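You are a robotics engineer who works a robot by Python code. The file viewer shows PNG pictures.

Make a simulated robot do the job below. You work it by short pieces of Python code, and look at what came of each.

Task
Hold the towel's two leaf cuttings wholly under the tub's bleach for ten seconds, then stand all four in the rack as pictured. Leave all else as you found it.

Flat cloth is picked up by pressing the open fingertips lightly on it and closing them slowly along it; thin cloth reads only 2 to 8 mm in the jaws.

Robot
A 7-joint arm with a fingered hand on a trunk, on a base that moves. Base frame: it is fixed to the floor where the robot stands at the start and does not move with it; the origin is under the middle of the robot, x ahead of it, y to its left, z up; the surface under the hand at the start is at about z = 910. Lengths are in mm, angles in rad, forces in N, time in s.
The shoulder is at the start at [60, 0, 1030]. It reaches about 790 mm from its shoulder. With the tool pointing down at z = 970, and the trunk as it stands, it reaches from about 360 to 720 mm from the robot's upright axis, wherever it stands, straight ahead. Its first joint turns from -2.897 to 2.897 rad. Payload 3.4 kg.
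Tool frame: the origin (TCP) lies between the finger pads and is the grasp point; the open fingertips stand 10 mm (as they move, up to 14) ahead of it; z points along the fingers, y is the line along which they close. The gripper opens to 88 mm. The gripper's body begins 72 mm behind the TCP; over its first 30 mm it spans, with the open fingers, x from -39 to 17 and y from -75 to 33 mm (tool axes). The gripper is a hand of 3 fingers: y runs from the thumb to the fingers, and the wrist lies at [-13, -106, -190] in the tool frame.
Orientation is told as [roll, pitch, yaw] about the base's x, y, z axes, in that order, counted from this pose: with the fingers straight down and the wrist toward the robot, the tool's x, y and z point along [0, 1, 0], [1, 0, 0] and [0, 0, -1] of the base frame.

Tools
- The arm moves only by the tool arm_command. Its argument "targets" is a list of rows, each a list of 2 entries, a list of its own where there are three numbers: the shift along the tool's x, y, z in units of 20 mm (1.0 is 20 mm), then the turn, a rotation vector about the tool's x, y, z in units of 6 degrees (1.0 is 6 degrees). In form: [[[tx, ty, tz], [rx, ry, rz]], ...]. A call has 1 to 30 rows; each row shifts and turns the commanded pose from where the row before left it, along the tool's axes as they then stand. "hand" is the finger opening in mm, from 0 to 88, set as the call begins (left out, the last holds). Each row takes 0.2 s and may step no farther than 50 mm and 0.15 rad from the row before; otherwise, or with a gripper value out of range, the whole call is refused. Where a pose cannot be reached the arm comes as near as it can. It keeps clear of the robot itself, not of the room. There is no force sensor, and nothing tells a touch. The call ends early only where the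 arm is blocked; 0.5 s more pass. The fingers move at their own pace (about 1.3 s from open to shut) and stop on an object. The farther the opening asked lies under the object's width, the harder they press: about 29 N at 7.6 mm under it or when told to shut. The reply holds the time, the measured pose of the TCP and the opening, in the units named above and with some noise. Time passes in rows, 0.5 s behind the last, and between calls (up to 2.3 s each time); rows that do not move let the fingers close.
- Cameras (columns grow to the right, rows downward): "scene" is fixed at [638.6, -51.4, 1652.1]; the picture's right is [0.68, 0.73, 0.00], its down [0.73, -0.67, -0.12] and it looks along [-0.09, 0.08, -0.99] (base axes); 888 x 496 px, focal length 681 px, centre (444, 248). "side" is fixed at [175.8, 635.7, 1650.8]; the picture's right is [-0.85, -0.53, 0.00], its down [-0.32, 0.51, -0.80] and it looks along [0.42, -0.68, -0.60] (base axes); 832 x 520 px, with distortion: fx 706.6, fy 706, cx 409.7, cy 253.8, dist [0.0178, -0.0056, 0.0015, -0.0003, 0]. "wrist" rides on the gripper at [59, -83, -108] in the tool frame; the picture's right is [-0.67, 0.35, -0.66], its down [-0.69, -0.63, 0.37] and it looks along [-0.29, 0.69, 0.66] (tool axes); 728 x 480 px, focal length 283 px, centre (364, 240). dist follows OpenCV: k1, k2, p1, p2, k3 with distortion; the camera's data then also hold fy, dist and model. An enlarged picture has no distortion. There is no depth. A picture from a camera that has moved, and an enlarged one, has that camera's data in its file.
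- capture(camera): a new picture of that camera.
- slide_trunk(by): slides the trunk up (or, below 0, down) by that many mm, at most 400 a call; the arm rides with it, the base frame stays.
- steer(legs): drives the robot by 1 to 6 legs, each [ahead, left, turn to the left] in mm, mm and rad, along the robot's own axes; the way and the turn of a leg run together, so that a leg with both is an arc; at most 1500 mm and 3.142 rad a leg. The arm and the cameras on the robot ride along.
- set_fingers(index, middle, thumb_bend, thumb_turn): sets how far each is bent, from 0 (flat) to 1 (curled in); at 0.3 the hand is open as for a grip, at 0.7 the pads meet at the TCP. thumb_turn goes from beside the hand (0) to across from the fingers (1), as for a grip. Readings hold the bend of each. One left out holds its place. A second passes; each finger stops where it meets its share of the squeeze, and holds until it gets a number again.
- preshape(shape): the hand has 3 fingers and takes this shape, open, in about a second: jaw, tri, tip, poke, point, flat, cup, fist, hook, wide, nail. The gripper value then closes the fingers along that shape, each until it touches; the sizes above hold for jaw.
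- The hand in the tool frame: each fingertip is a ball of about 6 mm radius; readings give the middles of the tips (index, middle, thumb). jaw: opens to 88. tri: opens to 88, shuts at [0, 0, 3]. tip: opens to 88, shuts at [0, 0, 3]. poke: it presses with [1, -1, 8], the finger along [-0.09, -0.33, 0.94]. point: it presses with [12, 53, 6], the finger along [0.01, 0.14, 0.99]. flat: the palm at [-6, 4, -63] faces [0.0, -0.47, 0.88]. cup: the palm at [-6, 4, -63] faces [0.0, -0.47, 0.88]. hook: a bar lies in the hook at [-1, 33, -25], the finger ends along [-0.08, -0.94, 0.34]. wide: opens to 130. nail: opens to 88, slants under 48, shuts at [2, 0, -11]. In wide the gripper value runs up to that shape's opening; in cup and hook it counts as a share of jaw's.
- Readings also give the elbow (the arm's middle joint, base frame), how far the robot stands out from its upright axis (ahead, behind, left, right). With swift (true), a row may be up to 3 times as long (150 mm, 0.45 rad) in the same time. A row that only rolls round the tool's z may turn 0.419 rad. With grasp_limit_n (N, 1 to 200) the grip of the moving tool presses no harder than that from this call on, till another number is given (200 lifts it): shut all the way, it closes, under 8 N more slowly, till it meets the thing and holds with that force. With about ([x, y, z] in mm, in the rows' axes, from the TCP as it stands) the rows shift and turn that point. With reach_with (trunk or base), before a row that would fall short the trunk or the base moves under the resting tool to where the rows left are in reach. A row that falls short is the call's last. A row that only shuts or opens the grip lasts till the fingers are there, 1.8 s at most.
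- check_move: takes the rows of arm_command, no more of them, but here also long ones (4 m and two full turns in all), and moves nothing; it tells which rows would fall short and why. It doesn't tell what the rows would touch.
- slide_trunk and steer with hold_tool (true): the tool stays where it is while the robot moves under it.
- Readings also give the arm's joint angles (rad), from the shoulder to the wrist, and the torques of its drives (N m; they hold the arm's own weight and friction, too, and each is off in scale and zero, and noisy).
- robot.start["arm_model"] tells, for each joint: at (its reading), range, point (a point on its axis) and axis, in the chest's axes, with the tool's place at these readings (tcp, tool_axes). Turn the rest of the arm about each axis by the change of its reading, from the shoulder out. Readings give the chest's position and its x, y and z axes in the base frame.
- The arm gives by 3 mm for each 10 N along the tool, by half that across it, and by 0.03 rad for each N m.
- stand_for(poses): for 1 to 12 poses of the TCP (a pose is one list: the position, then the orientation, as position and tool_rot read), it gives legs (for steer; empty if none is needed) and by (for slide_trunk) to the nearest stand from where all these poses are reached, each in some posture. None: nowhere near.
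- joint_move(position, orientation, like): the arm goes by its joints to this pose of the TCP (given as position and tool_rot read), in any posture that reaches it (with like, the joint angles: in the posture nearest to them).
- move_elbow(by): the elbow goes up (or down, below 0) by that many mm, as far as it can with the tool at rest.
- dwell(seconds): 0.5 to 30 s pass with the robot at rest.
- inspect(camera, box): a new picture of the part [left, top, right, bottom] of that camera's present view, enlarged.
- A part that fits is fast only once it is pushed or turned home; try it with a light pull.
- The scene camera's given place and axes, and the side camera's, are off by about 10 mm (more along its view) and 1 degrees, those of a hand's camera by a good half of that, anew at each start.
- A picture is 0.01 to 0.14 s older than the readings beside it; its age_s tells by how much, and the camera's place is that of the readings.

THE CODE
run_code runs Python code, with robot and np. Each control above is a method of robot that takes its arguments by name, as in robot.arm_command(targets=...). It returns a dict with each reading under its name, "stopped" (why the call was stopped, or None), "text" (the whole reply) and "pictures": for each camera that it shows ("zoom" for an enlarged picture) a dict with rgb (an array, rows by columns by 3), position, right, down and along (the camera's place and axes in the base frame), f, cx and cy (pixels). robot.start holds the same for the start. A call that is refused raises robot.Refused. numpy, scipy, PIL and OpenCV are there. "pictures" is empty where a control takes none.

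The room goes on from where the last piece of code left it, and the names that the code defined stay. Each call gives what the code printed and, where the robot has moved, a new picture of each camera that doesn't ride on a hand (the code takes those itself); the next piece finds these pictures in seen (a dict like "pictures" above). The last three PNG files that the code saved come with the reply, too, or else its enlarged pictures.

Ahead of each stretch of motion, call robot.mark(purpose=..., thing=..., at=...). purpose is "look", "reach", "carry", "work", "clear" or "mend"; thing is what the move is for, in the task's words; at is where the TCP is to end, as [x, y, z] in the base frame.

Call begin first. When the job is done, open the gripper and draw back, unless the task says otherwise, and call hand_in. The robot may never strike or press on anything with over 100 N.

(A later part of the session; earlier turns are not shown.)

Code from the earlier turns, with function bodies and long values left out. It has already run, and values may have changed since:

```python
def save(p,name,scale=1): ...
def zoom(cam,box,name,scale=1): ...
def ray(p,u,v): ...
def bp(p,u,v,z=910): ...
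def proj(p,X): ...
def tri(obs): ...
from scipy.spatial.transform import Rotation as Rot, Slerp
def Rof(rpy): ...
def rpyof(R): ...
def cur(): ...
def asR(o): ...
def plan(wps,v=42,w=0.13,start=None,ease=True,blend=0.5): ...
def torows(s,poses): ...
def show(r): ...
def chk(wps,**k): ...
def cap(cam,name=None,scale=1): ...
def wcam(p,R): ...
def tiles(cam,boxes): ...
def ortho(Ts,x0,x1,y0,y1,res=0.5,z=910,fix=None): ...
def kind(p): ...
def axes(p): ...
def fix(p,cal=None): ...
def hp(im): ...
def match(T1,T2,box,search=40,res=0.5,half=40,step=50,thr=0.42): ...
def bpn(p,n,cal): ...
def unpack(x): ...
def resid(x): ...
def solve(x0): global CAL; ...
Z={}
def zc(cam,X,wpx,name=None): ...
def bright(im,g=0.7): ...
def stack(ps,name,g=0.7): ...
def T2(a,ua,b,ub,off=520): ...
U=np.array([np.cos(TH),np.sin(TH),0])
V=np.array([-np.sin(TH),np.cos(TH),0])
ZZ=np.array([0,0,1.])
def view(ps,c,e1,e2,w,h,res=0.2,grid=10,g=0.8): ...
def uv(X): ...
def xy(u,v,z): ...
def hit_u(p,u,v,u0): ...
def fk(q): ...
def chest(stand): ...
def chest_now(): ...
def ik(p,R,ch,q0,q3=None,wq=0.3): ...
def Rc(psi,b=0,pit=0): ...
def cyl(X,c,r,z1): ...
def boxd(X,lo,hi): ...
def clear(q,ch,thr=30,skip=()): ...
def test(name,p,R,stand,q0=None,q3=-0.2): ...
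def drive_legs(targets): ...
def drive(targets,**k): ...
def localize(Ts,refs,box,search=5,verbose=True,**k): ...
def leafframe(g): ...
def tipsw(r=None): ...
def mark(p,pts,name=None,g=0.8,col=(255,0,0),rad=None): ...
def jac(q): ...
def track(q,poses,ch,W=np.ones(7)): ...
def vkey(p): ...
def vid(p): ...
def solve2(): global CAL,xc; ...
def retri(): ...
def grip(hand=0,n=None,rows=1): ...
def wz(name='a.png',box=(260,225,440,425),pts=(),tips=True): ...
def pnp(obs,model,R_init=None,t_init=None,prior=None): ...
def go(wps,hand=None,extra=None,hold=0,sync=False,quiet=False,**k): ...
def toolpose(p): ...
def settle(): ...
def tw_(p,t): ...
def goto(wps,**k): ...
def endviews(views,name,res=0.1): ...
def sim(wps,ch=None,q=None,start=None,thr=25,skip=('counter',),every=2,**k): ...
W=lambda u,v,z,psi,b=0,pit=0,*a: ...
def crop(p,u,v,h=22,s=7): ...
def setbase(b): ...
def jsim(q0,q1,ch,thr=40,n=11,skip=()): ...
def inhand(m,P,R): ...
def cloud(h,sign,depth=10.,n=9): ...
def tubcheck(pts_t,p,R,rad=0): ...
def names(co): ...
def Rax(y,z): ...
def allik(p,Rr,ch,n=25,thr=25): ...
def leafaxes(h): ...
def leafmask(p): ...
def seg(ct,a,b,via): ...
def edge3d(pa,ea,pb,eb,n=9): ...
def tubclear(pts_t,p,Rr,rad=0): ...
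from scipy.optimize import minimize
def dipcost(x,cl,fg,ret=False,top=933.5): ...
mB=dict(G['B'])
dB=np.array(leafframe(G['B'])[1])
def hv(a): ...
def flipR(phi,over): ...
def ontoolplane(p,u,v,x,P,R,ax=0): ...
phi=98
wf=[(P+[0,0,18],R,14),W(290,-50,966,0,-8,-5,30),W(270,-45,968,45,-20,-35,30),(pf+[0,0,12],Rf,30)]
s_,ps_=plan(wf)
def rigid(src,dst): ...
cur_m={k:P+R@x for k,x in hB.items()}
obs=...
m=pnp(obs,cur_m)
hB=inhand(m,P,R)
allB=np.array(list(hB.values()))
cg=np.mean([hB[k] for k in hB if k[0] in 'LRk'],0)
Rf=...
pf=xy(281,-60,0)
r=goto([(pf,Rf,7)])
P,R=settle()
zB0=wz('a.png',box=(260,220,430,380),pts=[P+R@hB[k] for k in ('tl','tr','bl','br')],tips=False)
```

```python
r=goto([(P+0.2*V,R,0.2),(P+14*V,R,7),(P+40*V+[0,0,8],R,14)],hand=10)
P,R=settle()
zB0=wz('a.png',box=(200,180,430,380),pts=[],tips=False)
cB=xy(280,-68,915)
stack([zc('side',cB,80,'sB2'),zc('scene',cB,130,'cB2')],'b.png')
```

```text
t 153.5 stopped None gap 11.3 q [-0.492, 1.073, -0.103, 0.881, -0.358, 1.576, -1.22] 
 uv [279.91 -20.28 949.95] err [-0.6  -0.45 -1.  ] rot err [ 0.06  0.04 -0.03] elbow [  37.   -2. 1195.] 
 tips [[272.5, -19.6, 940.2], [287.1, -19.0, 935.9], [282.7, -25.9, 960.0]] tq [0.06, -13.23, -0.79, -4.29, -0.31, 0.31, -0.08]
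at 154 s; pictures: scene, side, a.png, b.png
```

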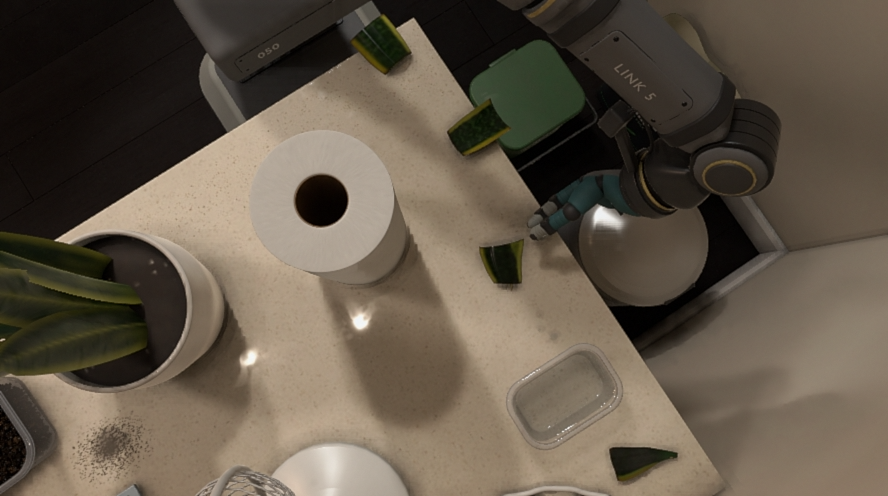

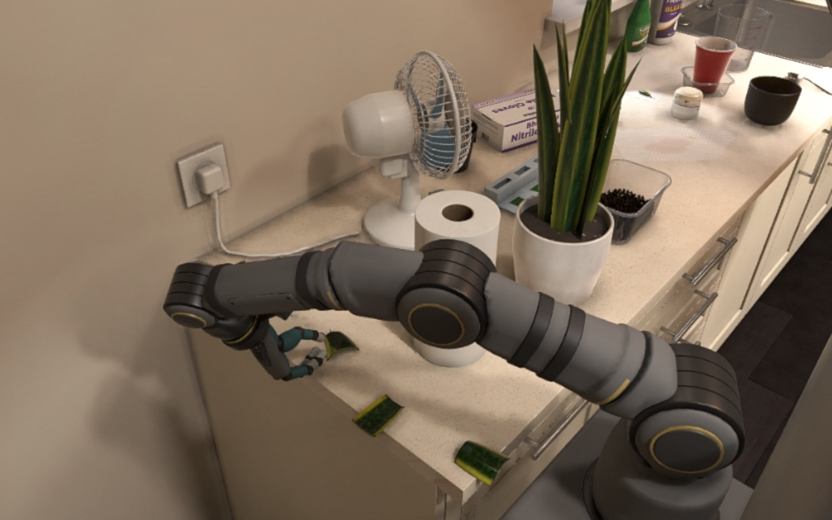

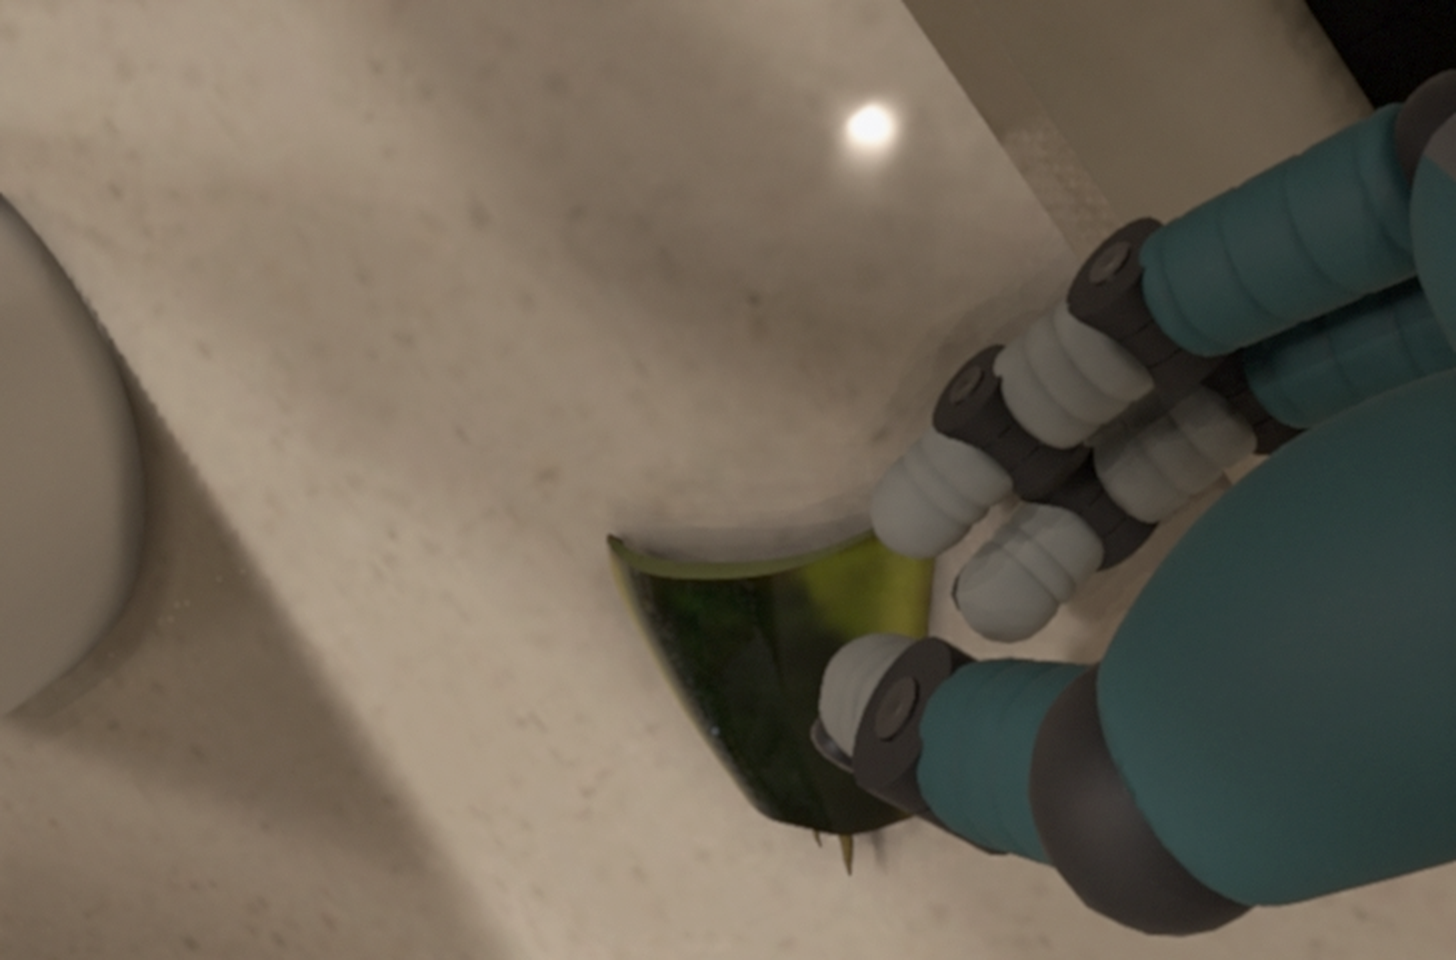

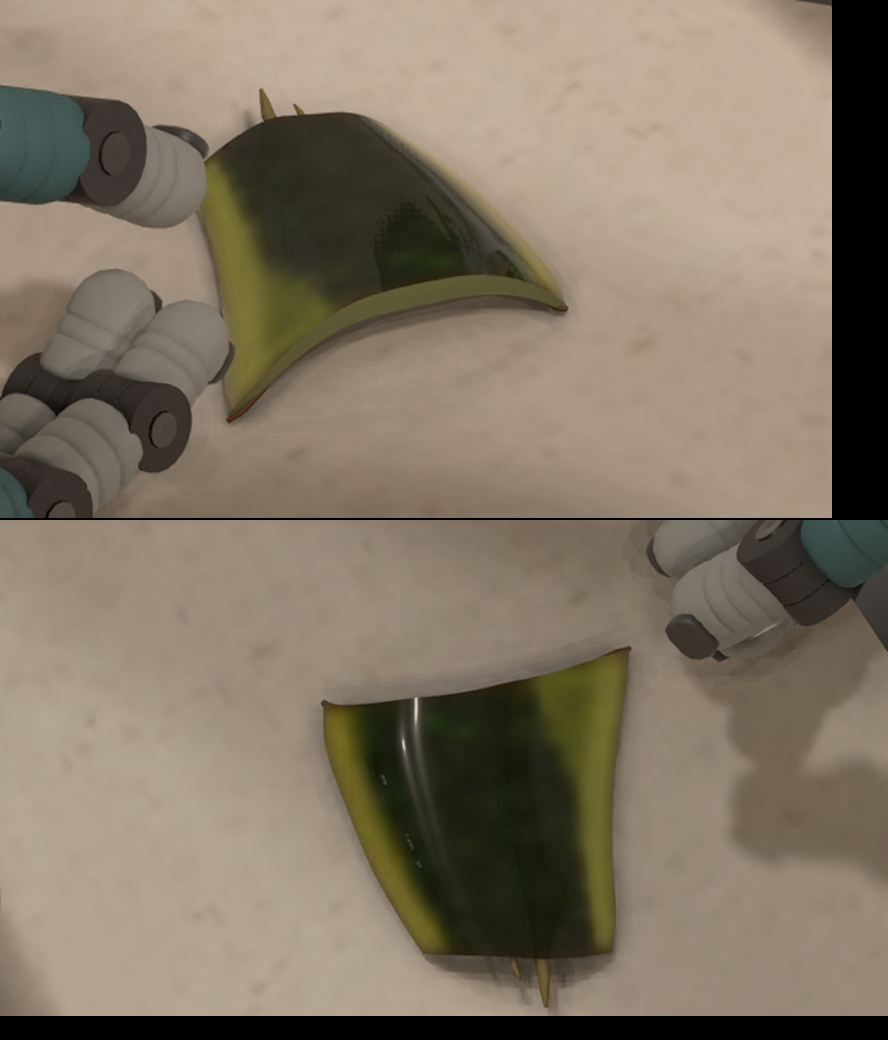

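```python
cur_m={k:x for k,x in mB.items()}
obs=[(Z['sB2'],'tl',228,420),(Z['sB2'],'tr',567,308),(Z['sB2'],'root',262,89),(Z['cB2'],'tl',631,128),(Z['cB2'],'tr',322,183),(Z['cB2'],'bl',613,431),(Z['cB2'],'br',423,432),(Z['cB2'],'root',547,487),(zB0,'tr',305,268),(zB0,'root',425,438)]
Ri=Rot.from_rotvec(ZZ*np.radians(140)).as_matrix()@Rot.from_rotvec(dB*np.pi).as_matrix()
mB2=pnp(obs,cur_m,R_init=Ri,t_init=xy(282,-62,911))
for k in ('tl','tr','bl','br','root'): print(k,uv(mB2[k]))
cB2,dB2,psB2=leafframe(mB2);print(uv(cB2),psB2)
def onplane(p,u,v,X0,n):
    o,d=ray(fix(p),u,v);return o+d*((X0-o)@n)/(d@n)
t_=mB2['tr']-mB2['tl'];t_[2]=0;t_/=np.linalg.norm(t_);n_=np.cross(t_,ZZ);tmid=(mB2['tl']+mB2['tr'])/2
print('top-end normal az',np.degrees(np.arctan2(n_@V,n_@U)))
for px in [(300,335),(340,308),(380,293),(420,283),(460,277),(500,277),(310,352),(345,328),(385,311),(425,299),(465,294),(505,296)]:
    X=onplane(Z['sB2'],*px,tmid,n_);print(px,((X-tmid)@t_).round(1),X[2].round(1),'scene',(proj(fix(Z['cB2']),X)+[0,520]).round())
b_=mB2['br']-mB2['bl'];b_[2]=0;b_/=np.linalg.norm(b_);nb_=np.cross(b_,ZZ);bmid=(mB2['bl']+mB2['br'])/2
print('bottom-end normal az',np.degrees(np.arctan2(nb_@V,nb_@U)))
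for px in [(220,152),(245,131),(268,120),(300,115),(340,113),(365,117)]:
    X=onplane(Z['sB2'],*px,bmid,nb_);print(px,((X-bmid)@b_).round(1),X[2].round(1),'scene',(proj(fix(Z['cB2']),X)+[0,520]).round())
print('root lateral',(mB2['root']-bmid)@b_)
```

```text
pnp res mm [-0.08, -0.11, -0.19, -0.32, -0.28, -0.53, -0.36, -0.14, -0.08, -0.12, -0.34, 0.08, -0.03, -0.01, -0.28, -0.1, 0.31, -0.37, 0.5, -0.23] x [7.96, -3.91, -0.09, 3.58, 0.02, -0.51]
tl [279.82 -31.47 910.56]
tr [260.27 -78.27 911.5 ]
bl [319.22 -61.26 910.76]
br [302.8  -86.69 910.83]
root [320.6  -75.78 917.47]
[290.53 -64.42 910.91] -25.003635147747467
top-end normal az 157.33376346902568
(300, 335) -13.9 922.2 scene [568. 652.]
(340, 308) -7.8 924.9 scene [532. 656.]
(380, 293) -1.9 925.4 scene [496. 663.]
(420, 283) 4.0 924.8 scene [459. 670.]
(460, 277) 9.9 923.6 scene [422. 677.]
(500, 277) 15.8 921.1 scene [384. 685.]
(310, 352) -12.7 918.4 scene [557. 656.]
(345, 328) -7.3 920.8 scene [526. 660.]
(385, 311) -1.4 921.6 scene [490. 666.]
(425, 299) 4.6 921.5 scene [453. 673.]
(465, 294) 10.5 920.0 scene [416. 680.]
(505, 296) 16.4 917.2 scene [379. 689.]
bottom-end normal az 147.14001994936694
(220, 152) -11.3 914.3 scene [590. 950.]
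(245, 131) -7.4 917.6 scene [568. 950.]
(268, 120) -4.0 918.9 scene [547. 949.]
(300, 115) 0.7 918.8 scene [518. 949.]
(340, 113) 6.5 917.8 scene [481. 950.]
(365, 117) 10.0 916.2 scene [458. 950.]
root lateral -3.6861386653309585
at 154 s; pictures: none, as the robot has not moved
```

```python
psi=-28;yd=hv(psi);xd=hv(psi+90)
fc=bmid-1.5*b_;fc[2]=916.25
lineP=fc+2*xd
s_=((tmid-3.5*(-n_ if n_@yd>0 else n_)*1.0-lineP)@n_)/(yd@n_);tc=lineP+s_*yd;tc[2]=919.4
print('len',s_,'thumb lateral',(tc-tmid)@t_,uv(tc),uv(fc))
RB=Rc(psi,0,-3.5)
pB=(lineP+tc)/2-RB@np.array([0,0,3.2]);pB[2]=916.25-(RB@np.array([0,abs(s_)/2+6,3.2]))[2]
print(uv(pB),[uv(pB+RB@np.array(t)).round(1).tolist() for t in ([5,26,3.2],[-9,26,3.2],[0,-26,3.2],[-9,38,3.2])])
P,R=settle()
w=[(P+[0,0,14],R,20),W(280,-35,972,45,-10,-35,30),(pB+[0,0,40],RB,30),(pB+[0,0,20],RB,15)]
sim(w,every=0,skip=(),thr=15)
robot.mark(purpose='reach',thing='rooted leaf cutting',at=[float(x) for x in pB])
r=goto(w,hand=64)
zB=wz('a.png',box=(230,200,450,420),pts=[mB2[k] for k in ('tl','tr','bl','br','root')]+[tc,fc])
```

```text
len -42.2978347747789 thumb lateral -5.556083036344452 [275.42 -51.09 919.4 ] [311.82 -72.72 916.25]
[294.26 -61.11 921.1 ] [[319.4, -68.8, 916.3], [312.8, -81.2, 916.3], [271.2, -48.8, 919.5], [323.4, -86.8, 915.6]]
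rows 22 maxerr 0.0 max dq [0.08 0.06 0.08 0.08 0.04 0.09 0.16] worst {'counter': (12, 'hand10', 0)} end [-0.82, 0.54, -0.71, 1.89, -0.11, 0.38, 0.85]
t 158.5 stopped None gap 67.2 q [-0.833, 0.539, -0.73, 1.883, -0.091, 0.387, 0.826] 
 uv [294.54 -62.7  941.55] err [ 0.28 -1.59  0.45] rot err [ 0.17 -0.25 -0.05] elbow [ -55.  -13. 1310.] 
 tips [[330.4, -75.2, 934.9], [323.1, -89.3, 935.1], [260.1, -44.2, 940.8]] tq [-0.39, -8.12, -2.48, -3.84, -0.13, -0.37, 0.05]
at 159 s; pictures: scene, side, a.png
```

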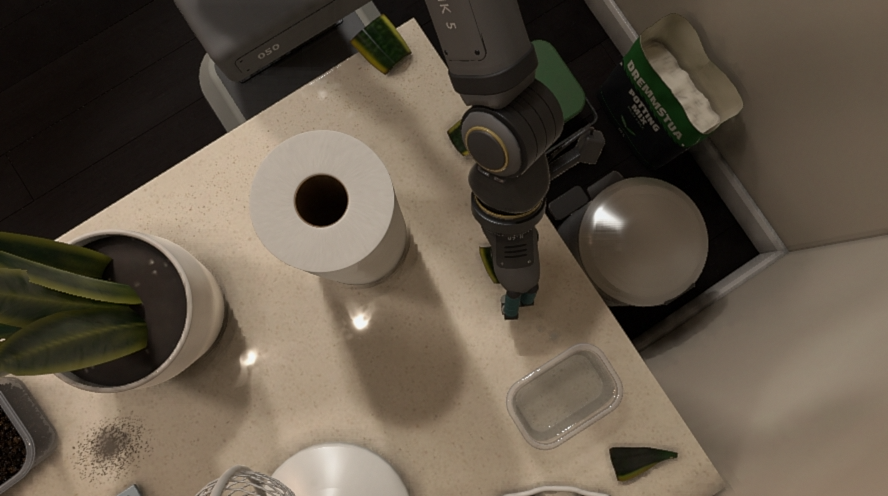

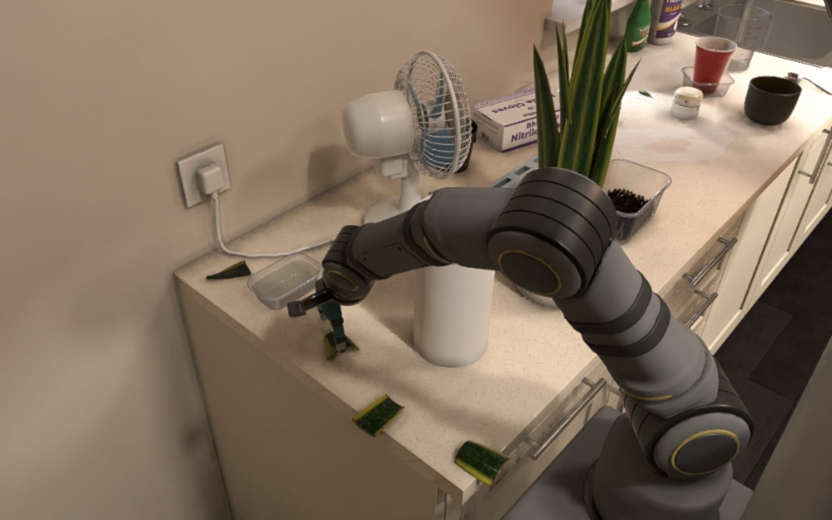

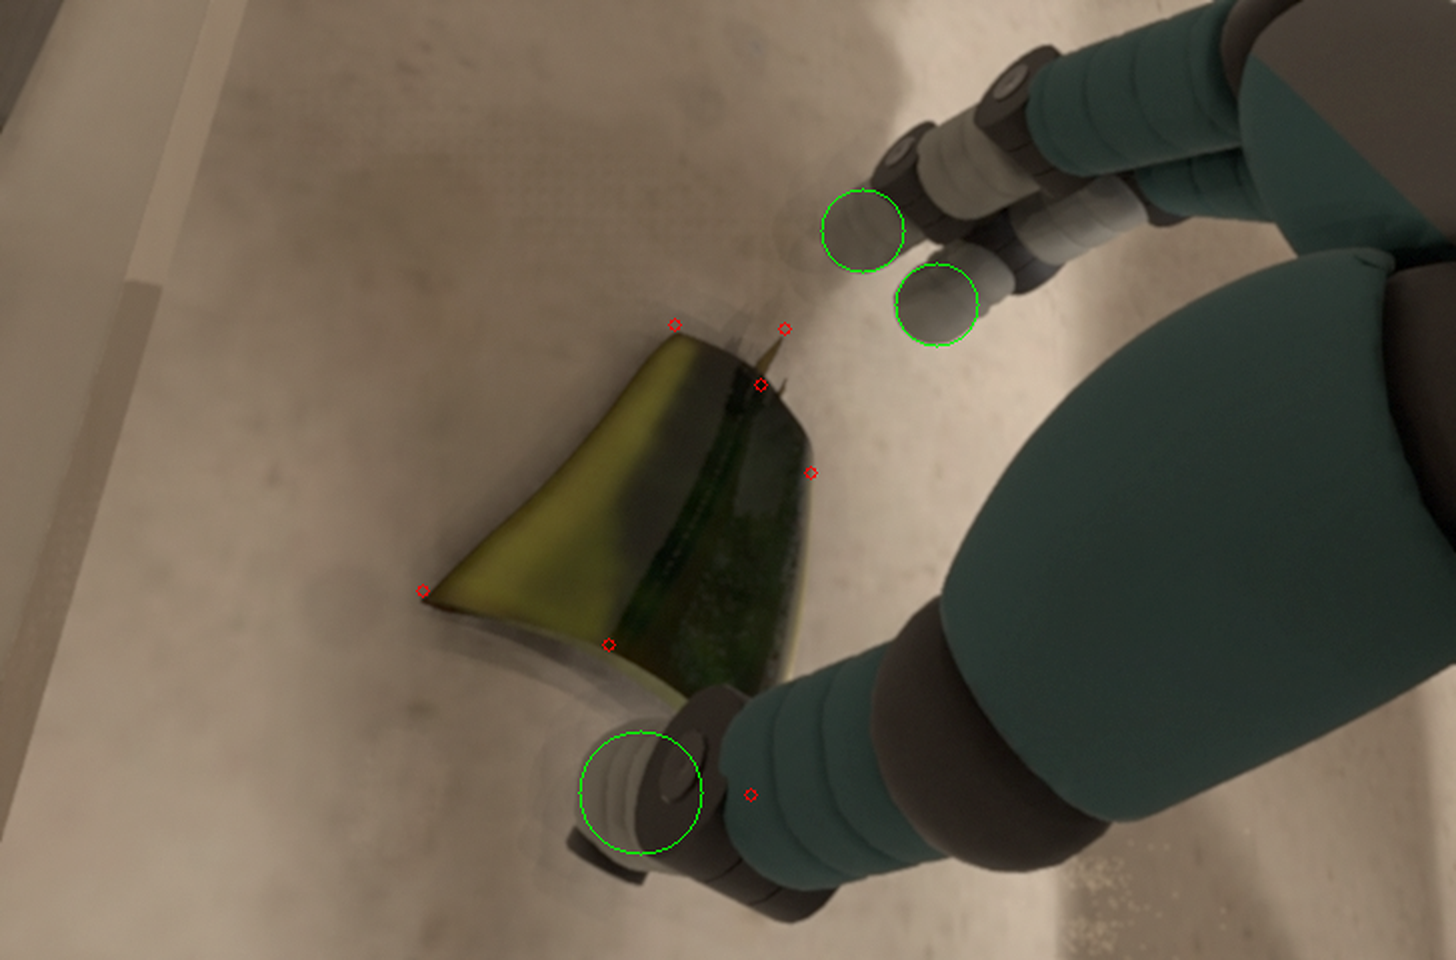

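```python
psi=-26;yd=hv(psi);xd=hv(psi+90)
lineP=fc+2*xd;RB=Rc(psi,0,-3.3)
pB=lineP-21.4*yd-RB@np.array([0,0,3.2]);pB[2]=916.3-(RB@np.array([0,30,3.2]))[2]
print(uv(pB))
r=goto([(pB+[0,0,6],RB,12),(pB,RB,6)])
print(r['fingertips'])
zB=wz('a.png',box=(230,200,450,420),pts=[mB2[k] for k in ('tl','tr','bl','br','root')]+[tc,fc])
```

```text
[293.63 -61.62 921.22]
t 159.9 stopped None gap 66.9 q [-0.805, 0.579, -0.693, 1.897, -0.082, 0.319, 0.806] 
 uv [295.42 -61.24 922.82] err [1.79 0.38 1.6 ] rot err [-0.16 -0.14 -0.07] elbow [ -47.   -8. 1303.] 
 tips [[331.7, -72.5, 916.4], [324.3, -86.2, 917.0], [260.3, -44.0, 921.8]] tq [-0.65, -7.41, -1.84, -2.93, -0.02, -0.33, 0.05]
[[5.8, 37.8, 4.4], [-9.7, 37.2, 3.8], [0.1, -39.0, 3.1]]
at 160 s; pictures: scene, side, a.png
```

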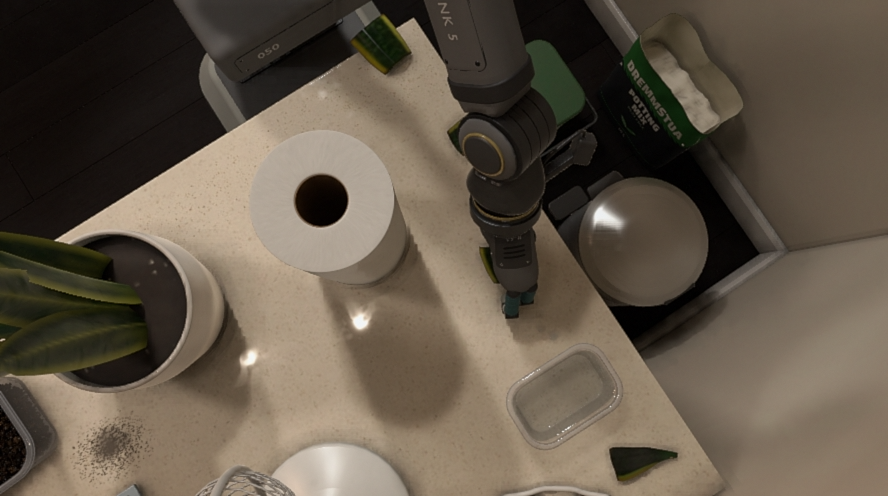

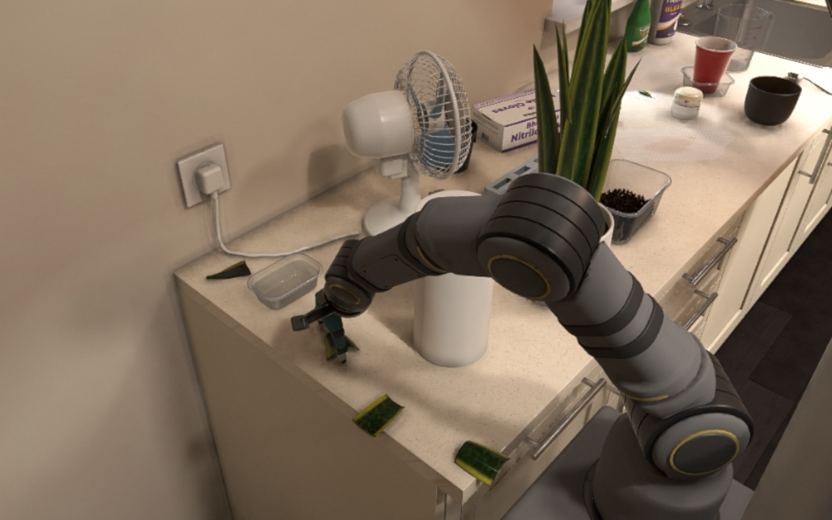

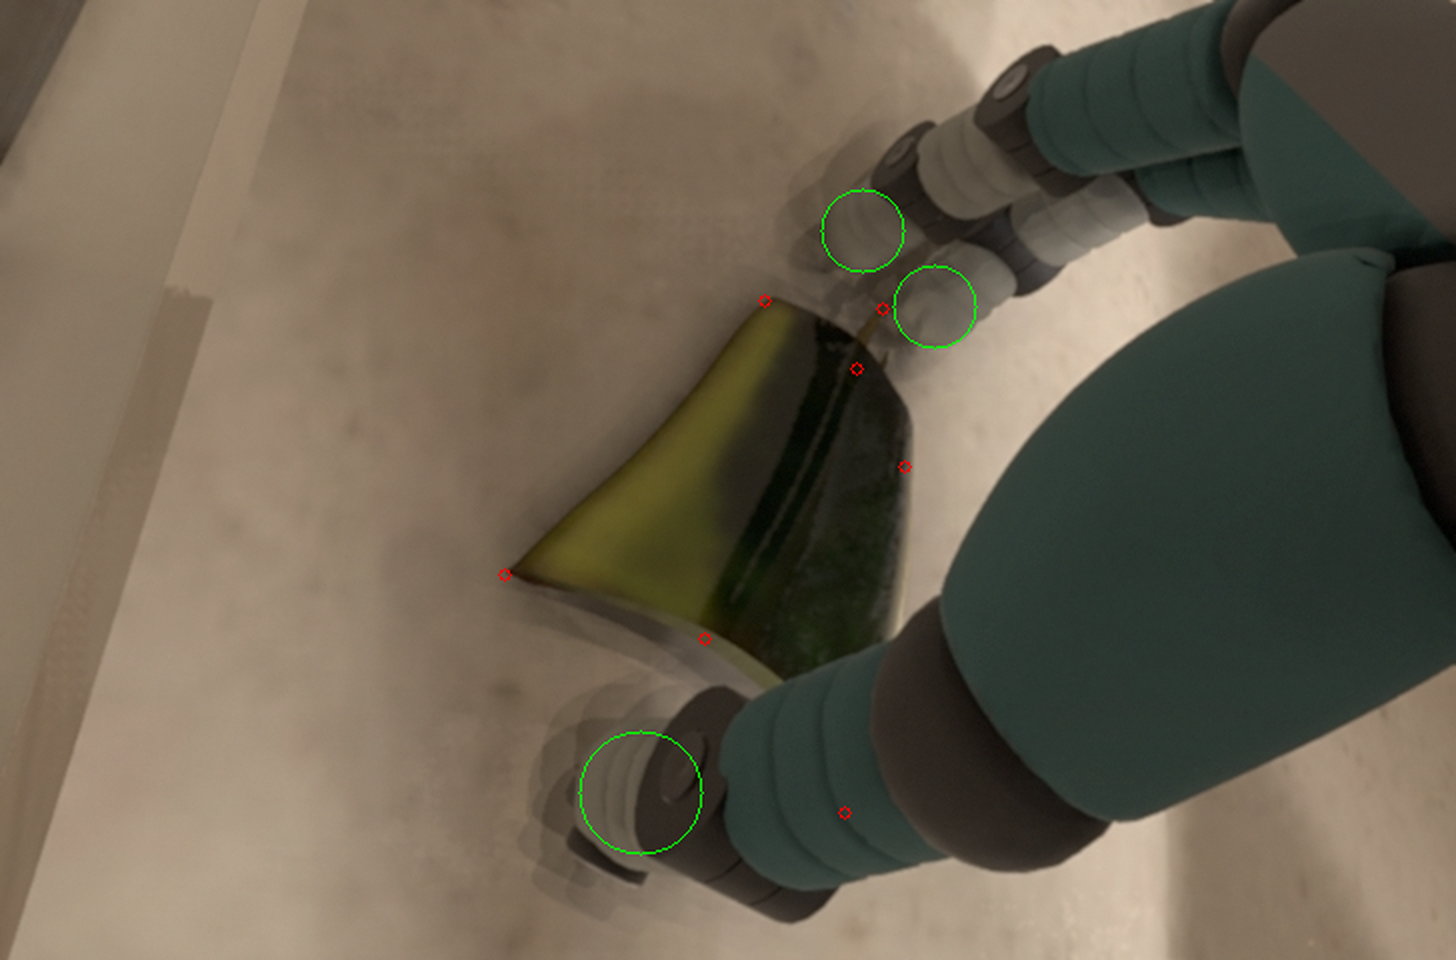

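```python
r=goto([(pB+[0,0,.1],RB,8)],hand=0,extra={'grasp_limit_n':6},hold=9)
print(r['fingertips'],r['bend'])
zB=wz('a.png',box=(260,220,430,380),pts=[mB2[k] for k in ('tl','tr','bl','br','root')]+[tc,fc])
P,R=settle()
stack([zc('side',P,80,'sB2'),zc('scene',P,130,'cB2')],'b.png')
```

```text
t 162.2 stopped None gap 41.4 q [-0.813, 0.578, -0.7, 1.909, -0.084, 0.307, 0.812] 
 uv [292.27 -61.25 921.68] err [-1.36  0.37  0.35] rot err [ 0.01 -0.41 -0.22] elbow [ -48.  -10. 1304.] 
 tips [[320.0, -68.4, 916.9], [309.2, -81.0, 917.7], [267.2, -48.3, 920.6]] tq [-0.76, -6.87, -0.73, -1.78, 0.06, 0.31, -0.07]
[[5.8, 28.2, 3.3], [-10.3, 24.1, 2.7], [0.5, -28.1, 2.5]] [0.49, 0.54, 0.51, 1.0]
at 162 s; pictures: scene, side, a.png, b.png
```

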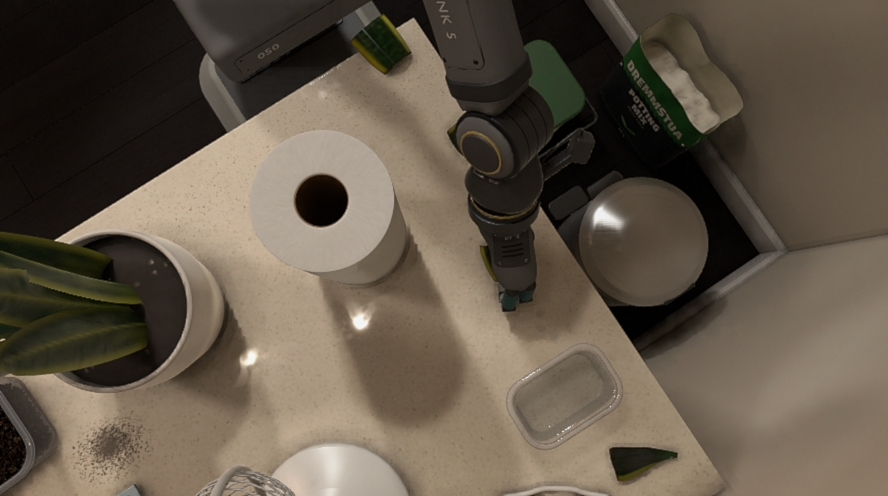

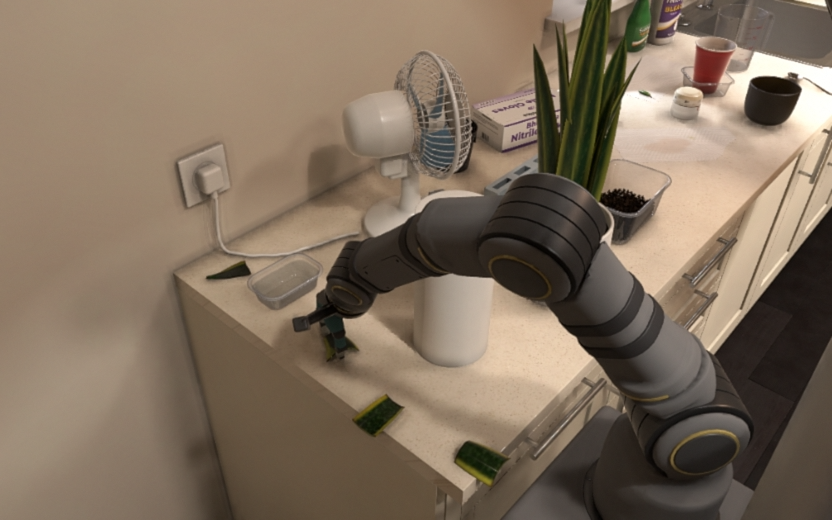

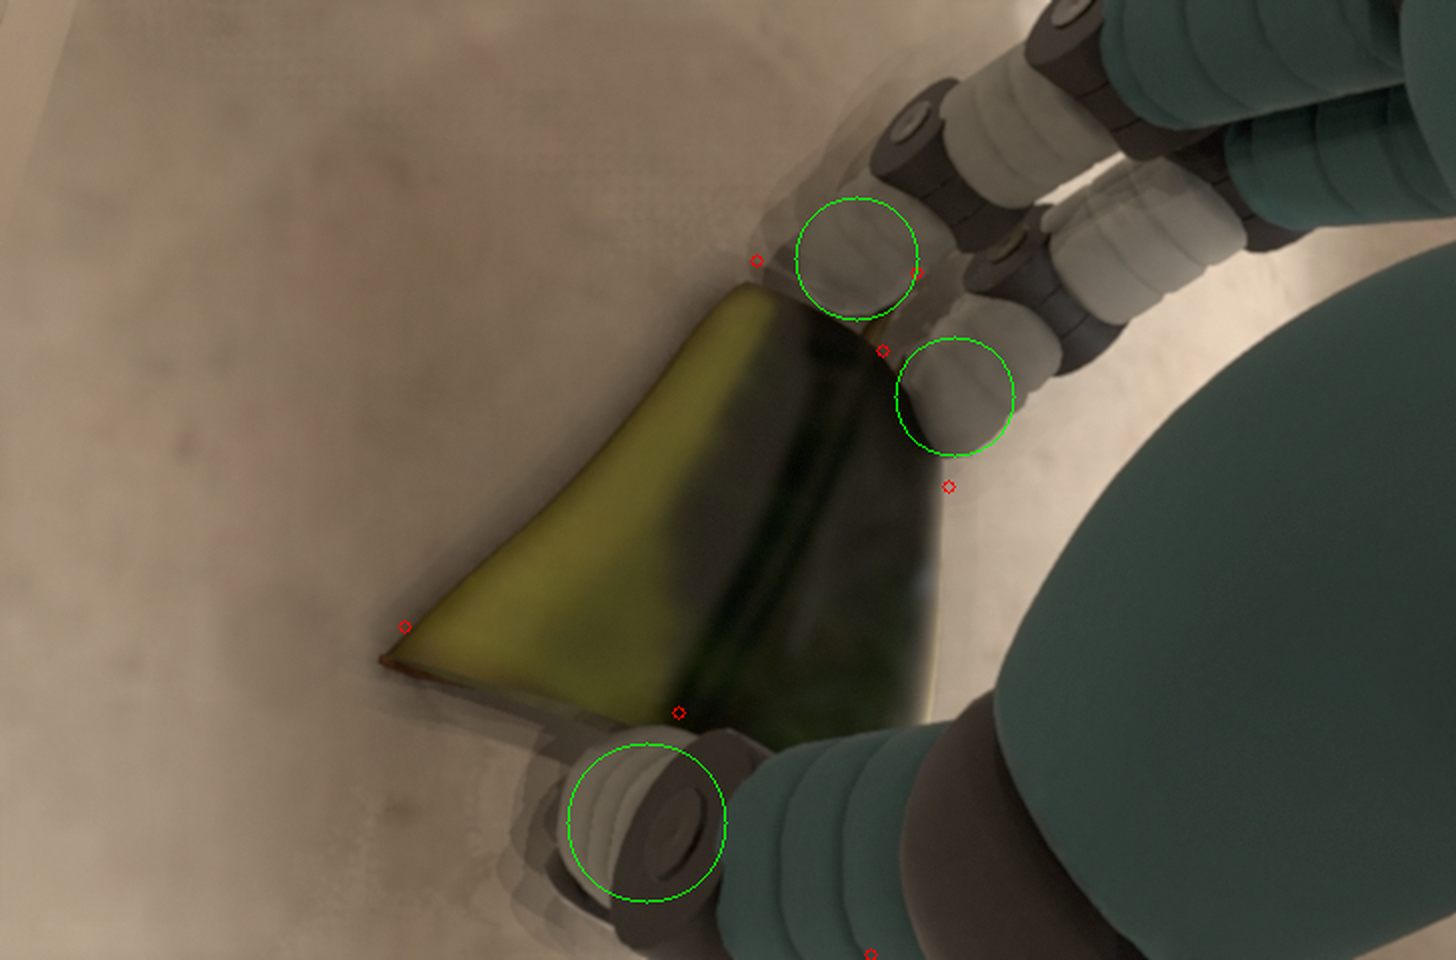

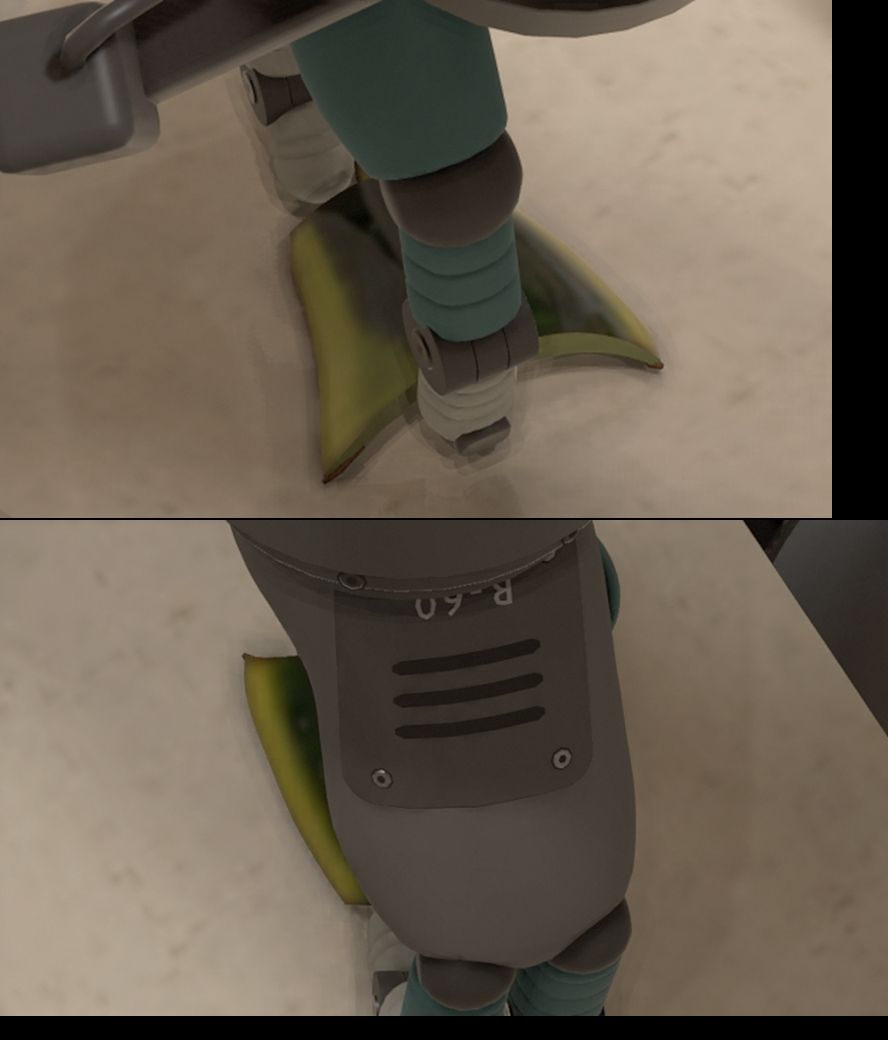

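```python
robot.mark(purpose='carry',thing='rooted leaf cutting',at=[float(x) for x in xy(440,-92,930)])
r=goto([(P+[0,0,16]+4*U,R,8)],extra={'grasp_limit_n':4.5},hold=2)
print(r['fingertips'],r['bend'])
P,R=settle()
zB=wz('a.png',box=(260,220,430,380),pts=[])
stack([zc('side',P,80,'sB2'),zc('scene',P,130,'cB2')],'b.png')
```

```text
t 163.5 stopped None gap 40.4 q [-0.806, 0.545, -0.702, 1.887, -0.091, 0.358, 0.792] 
 uv [295.86 -61.6  936.7 ] err [-0.41 -0.36 -0.97] rot err [-0.09  0.46  0.17] elbow [ -54.  -14. 1308.] 
 tips [[321.9, -68.9, 932.1], [312.8, -81.4, 932.6], [269.8, -49.6, 935.6]] tq [-0.03, -8.97, -2.26, -4.1, -0.09, -0.29, 0.0]
[[4.9, 26.8, 3.1], [-10.3, 24.1, 2.7], [-0.7, -28.6, 2.7]] [0.51, 0.54, 0.51, 1.0]
at 164 s; pictures: scene, side, a.png, b.png
```

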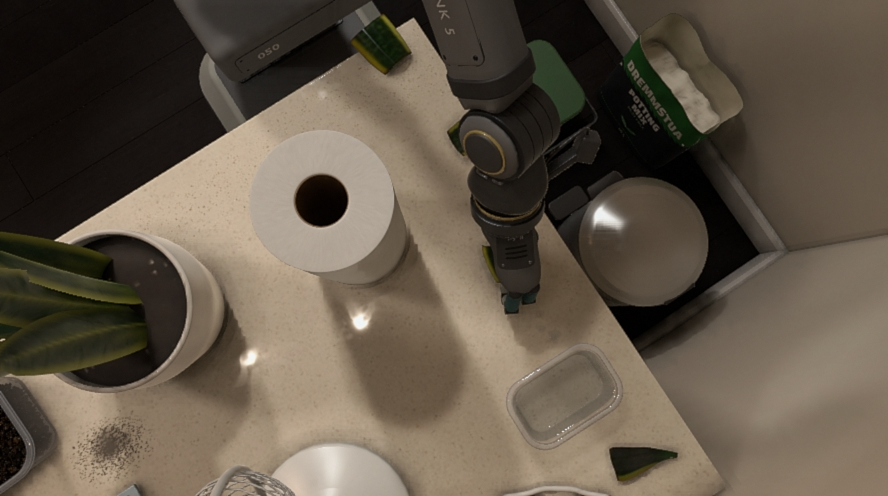

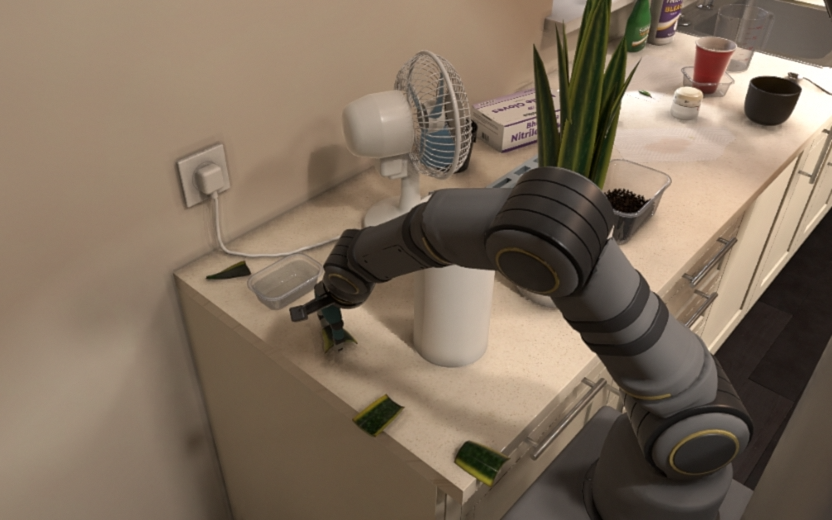

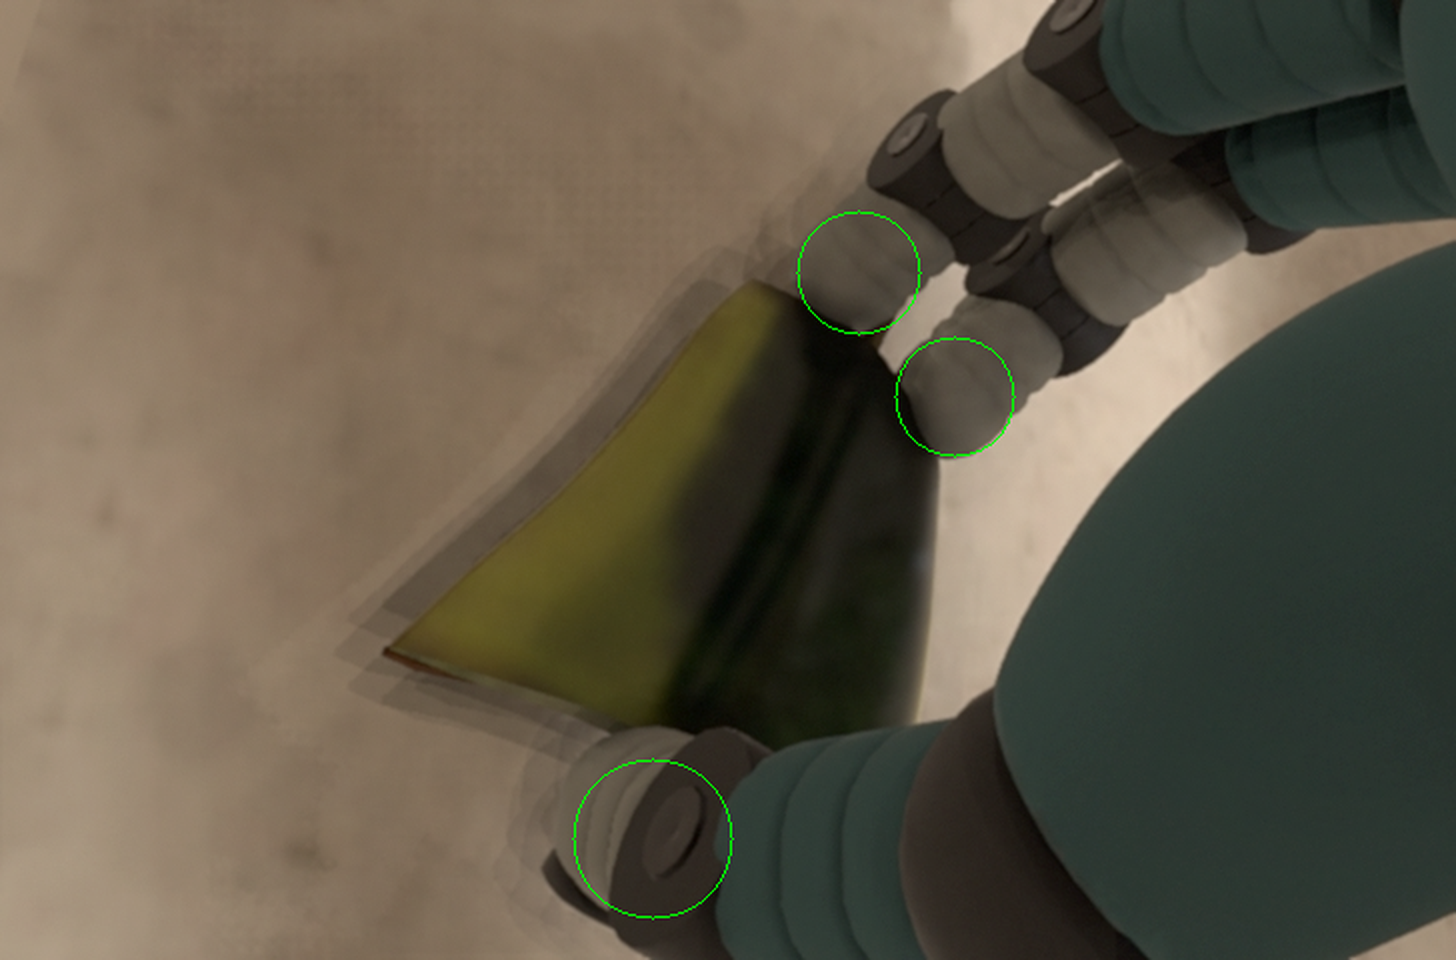

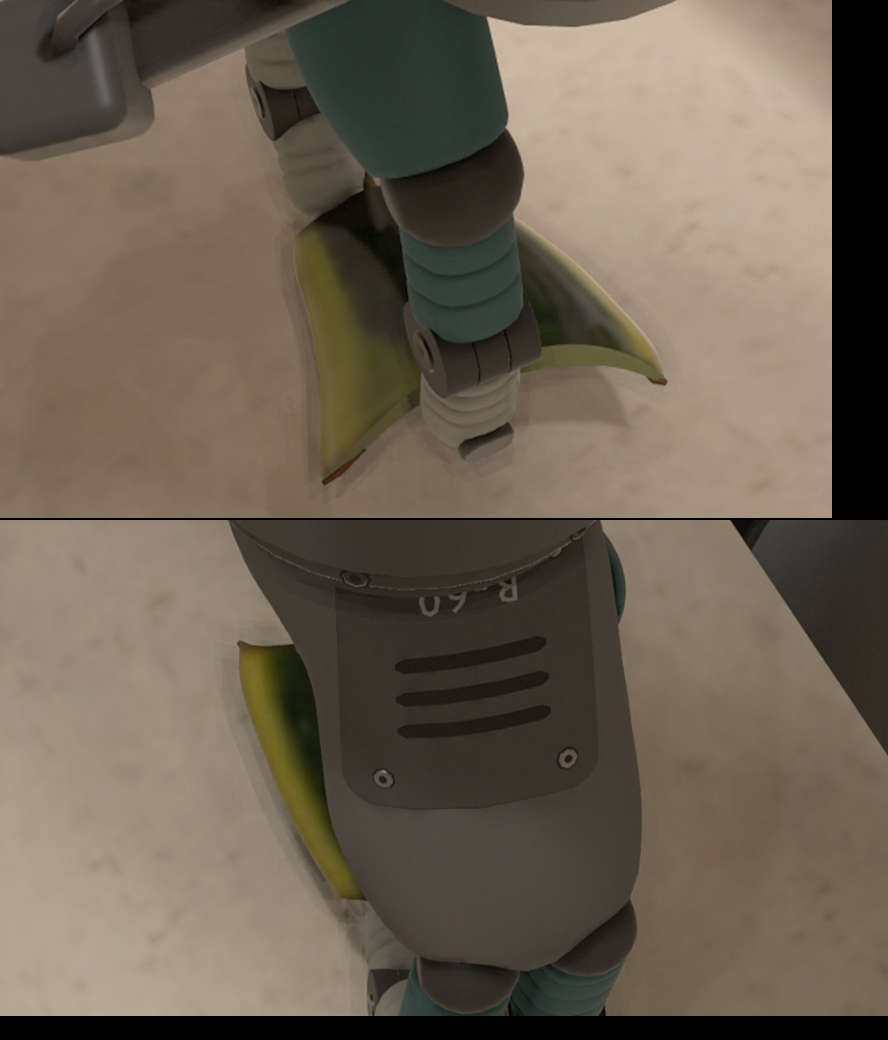

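```python
obs=[(Z['sB2'],'tl',323,483),(Z['sB2'],'tr',666,382),(Z['sB2'],'bl',296,236),(Z['cB2'],'tr',239,122),(Z['cB2'],'br',341,378),(zB,'tl',192,326.5),(zB,'bl',376.5,140)]
m=pnp(obs,mB2,t_init=P-[0,0,10]);hB=inhand(m,P,R)
for k in ('tl','tr','bl','br','root'): print(k,uv(m[k]),hB[k])
clB=np.array(list(hB.values()))
tp=np.array(r['fingertips'],float);fB=np.vstack([tp,tp+[[0,5,-16],[0,5,-16],[0,-5,-16]]])
for psi in (-85,-75):
    x0=np.array([441,-92,933,psi,12,-3.])
    s=minimize(dipcost,x0,args=(clB,fB,False,932.5),method='Nelder-Mead',options=dict(initial_simplex=np.vstack([x0,x0+np.diag([3,3,2,5,5,5])]),maxfev=900))
    print(s.x.round(1).tolist(),round(-s.fun,1),dipcost(s.x,clB,fB,True))
for x in ([440,-92,932,-82,13,-3],[440,-92,932,-80,11,-3]):
    print(dipcost(x,clB,fB,True));tubcheck(clB,xy(*x[:3]),Rc(*x[3:]))
```

```text
pnp res mm [0.08, -0.22, 0.12, -0.02, -0.27, -0.13, -0.46, -0.02, -0.41, -0.26, -0.38, -0.23, -0.29, -0.37] x [-4.51, -0.49, -0.74, 0.85, -1.28, -0.2]
tl [281.02 -29.87 926.38] [ 22.01 -26.64  11.83]
tr [261.17 -76.53 924.94] [-28.63 -23.89  13.2 ]
bl [320.21 -59.93 926.97] [12.21 21.66  8.48]
br [303.64 -85.23 925.53] [-17.79  17.98  10.18]
root [321.25 -74.69 933.2 ] [-0.6  28.71  1.85]
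[447.2, -102.3, 933.4, -78.8, 10.6, 1.0] 3.6 [3.6, 5.7, 3.6, 914.7, 932.5, 923.0, 565.9]
[447.4, -93.1, 933.3, -78.4, 11.0, 0.8] 3.5 [3.5, 5.5, 8.2, 914.5, 932.5, 922.7, 566.0]
[-2.7, 13.4, 11.6, 913.5, 933.2, 919.5, 557.3]
z 913.5..933.2 near -2.7 far 9.8 right 22.0 left 17.9
[-3.8, 12.6, 11.8, 914.4, 932.9, 919.8, 560.5]
z 914.4..932.9 near -3.8 far 10.6 right 22.1 left 17.1
at 164 s; pictures: none, as the robot has not moved
```

```python
Rd=Rc(-78.5,11,0.5)
w=[W(325,-68,958,-42,3,-2,26),(xy(390,-85,971),Rd,30),(xy(447,-92.5,969),Rd,25)]
sim(w,every=0)
r=goto(w)
print(r['fingertips'])
P,R=settle()
zB=wz('a.png',box=(200,200,440,440),pts=[P+R@hB[k] for k in ('tl','tr','bl','br')])
stack([zc('side',P,110,'sB2'),zc('scene',P,170,'cB2')],'b.png')
```

```text
rows 11 maxerr 0.0 max dq [0.13 0.1  0.05 0.26 0.03 0.11 0.11] worst {} end [-0.43, 1.29, -0.87, 0.53, 0.18, 1.26, 1.59]
t 166.3 stopped None gap 39.6 q [-0.412, 1.299, -0.857, 0.497, 0.171, 1.274, 1.592] 
 uv [446.67 -92.69 967.9 ] err [-0.33 -0.19 -1.1 ] rot err [0.04 0.4  0.15] elbow [  71.  -34. 1150.] 
 tips [[457.3, -117.9, 966.0], [442.1, -118.3, 963.5], [442.0, -66.1, 965.9]] tq [0.5, -14.22, -2.47, -3.55, -0.42, -0.26, -0.01]
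[[4.9, 26.8, 3.1], [-10.3, 24.1, 2.7], [0.4, -27.0, 1.9]]
at 166 s; pictures: scene, side, a.png, b.png
```

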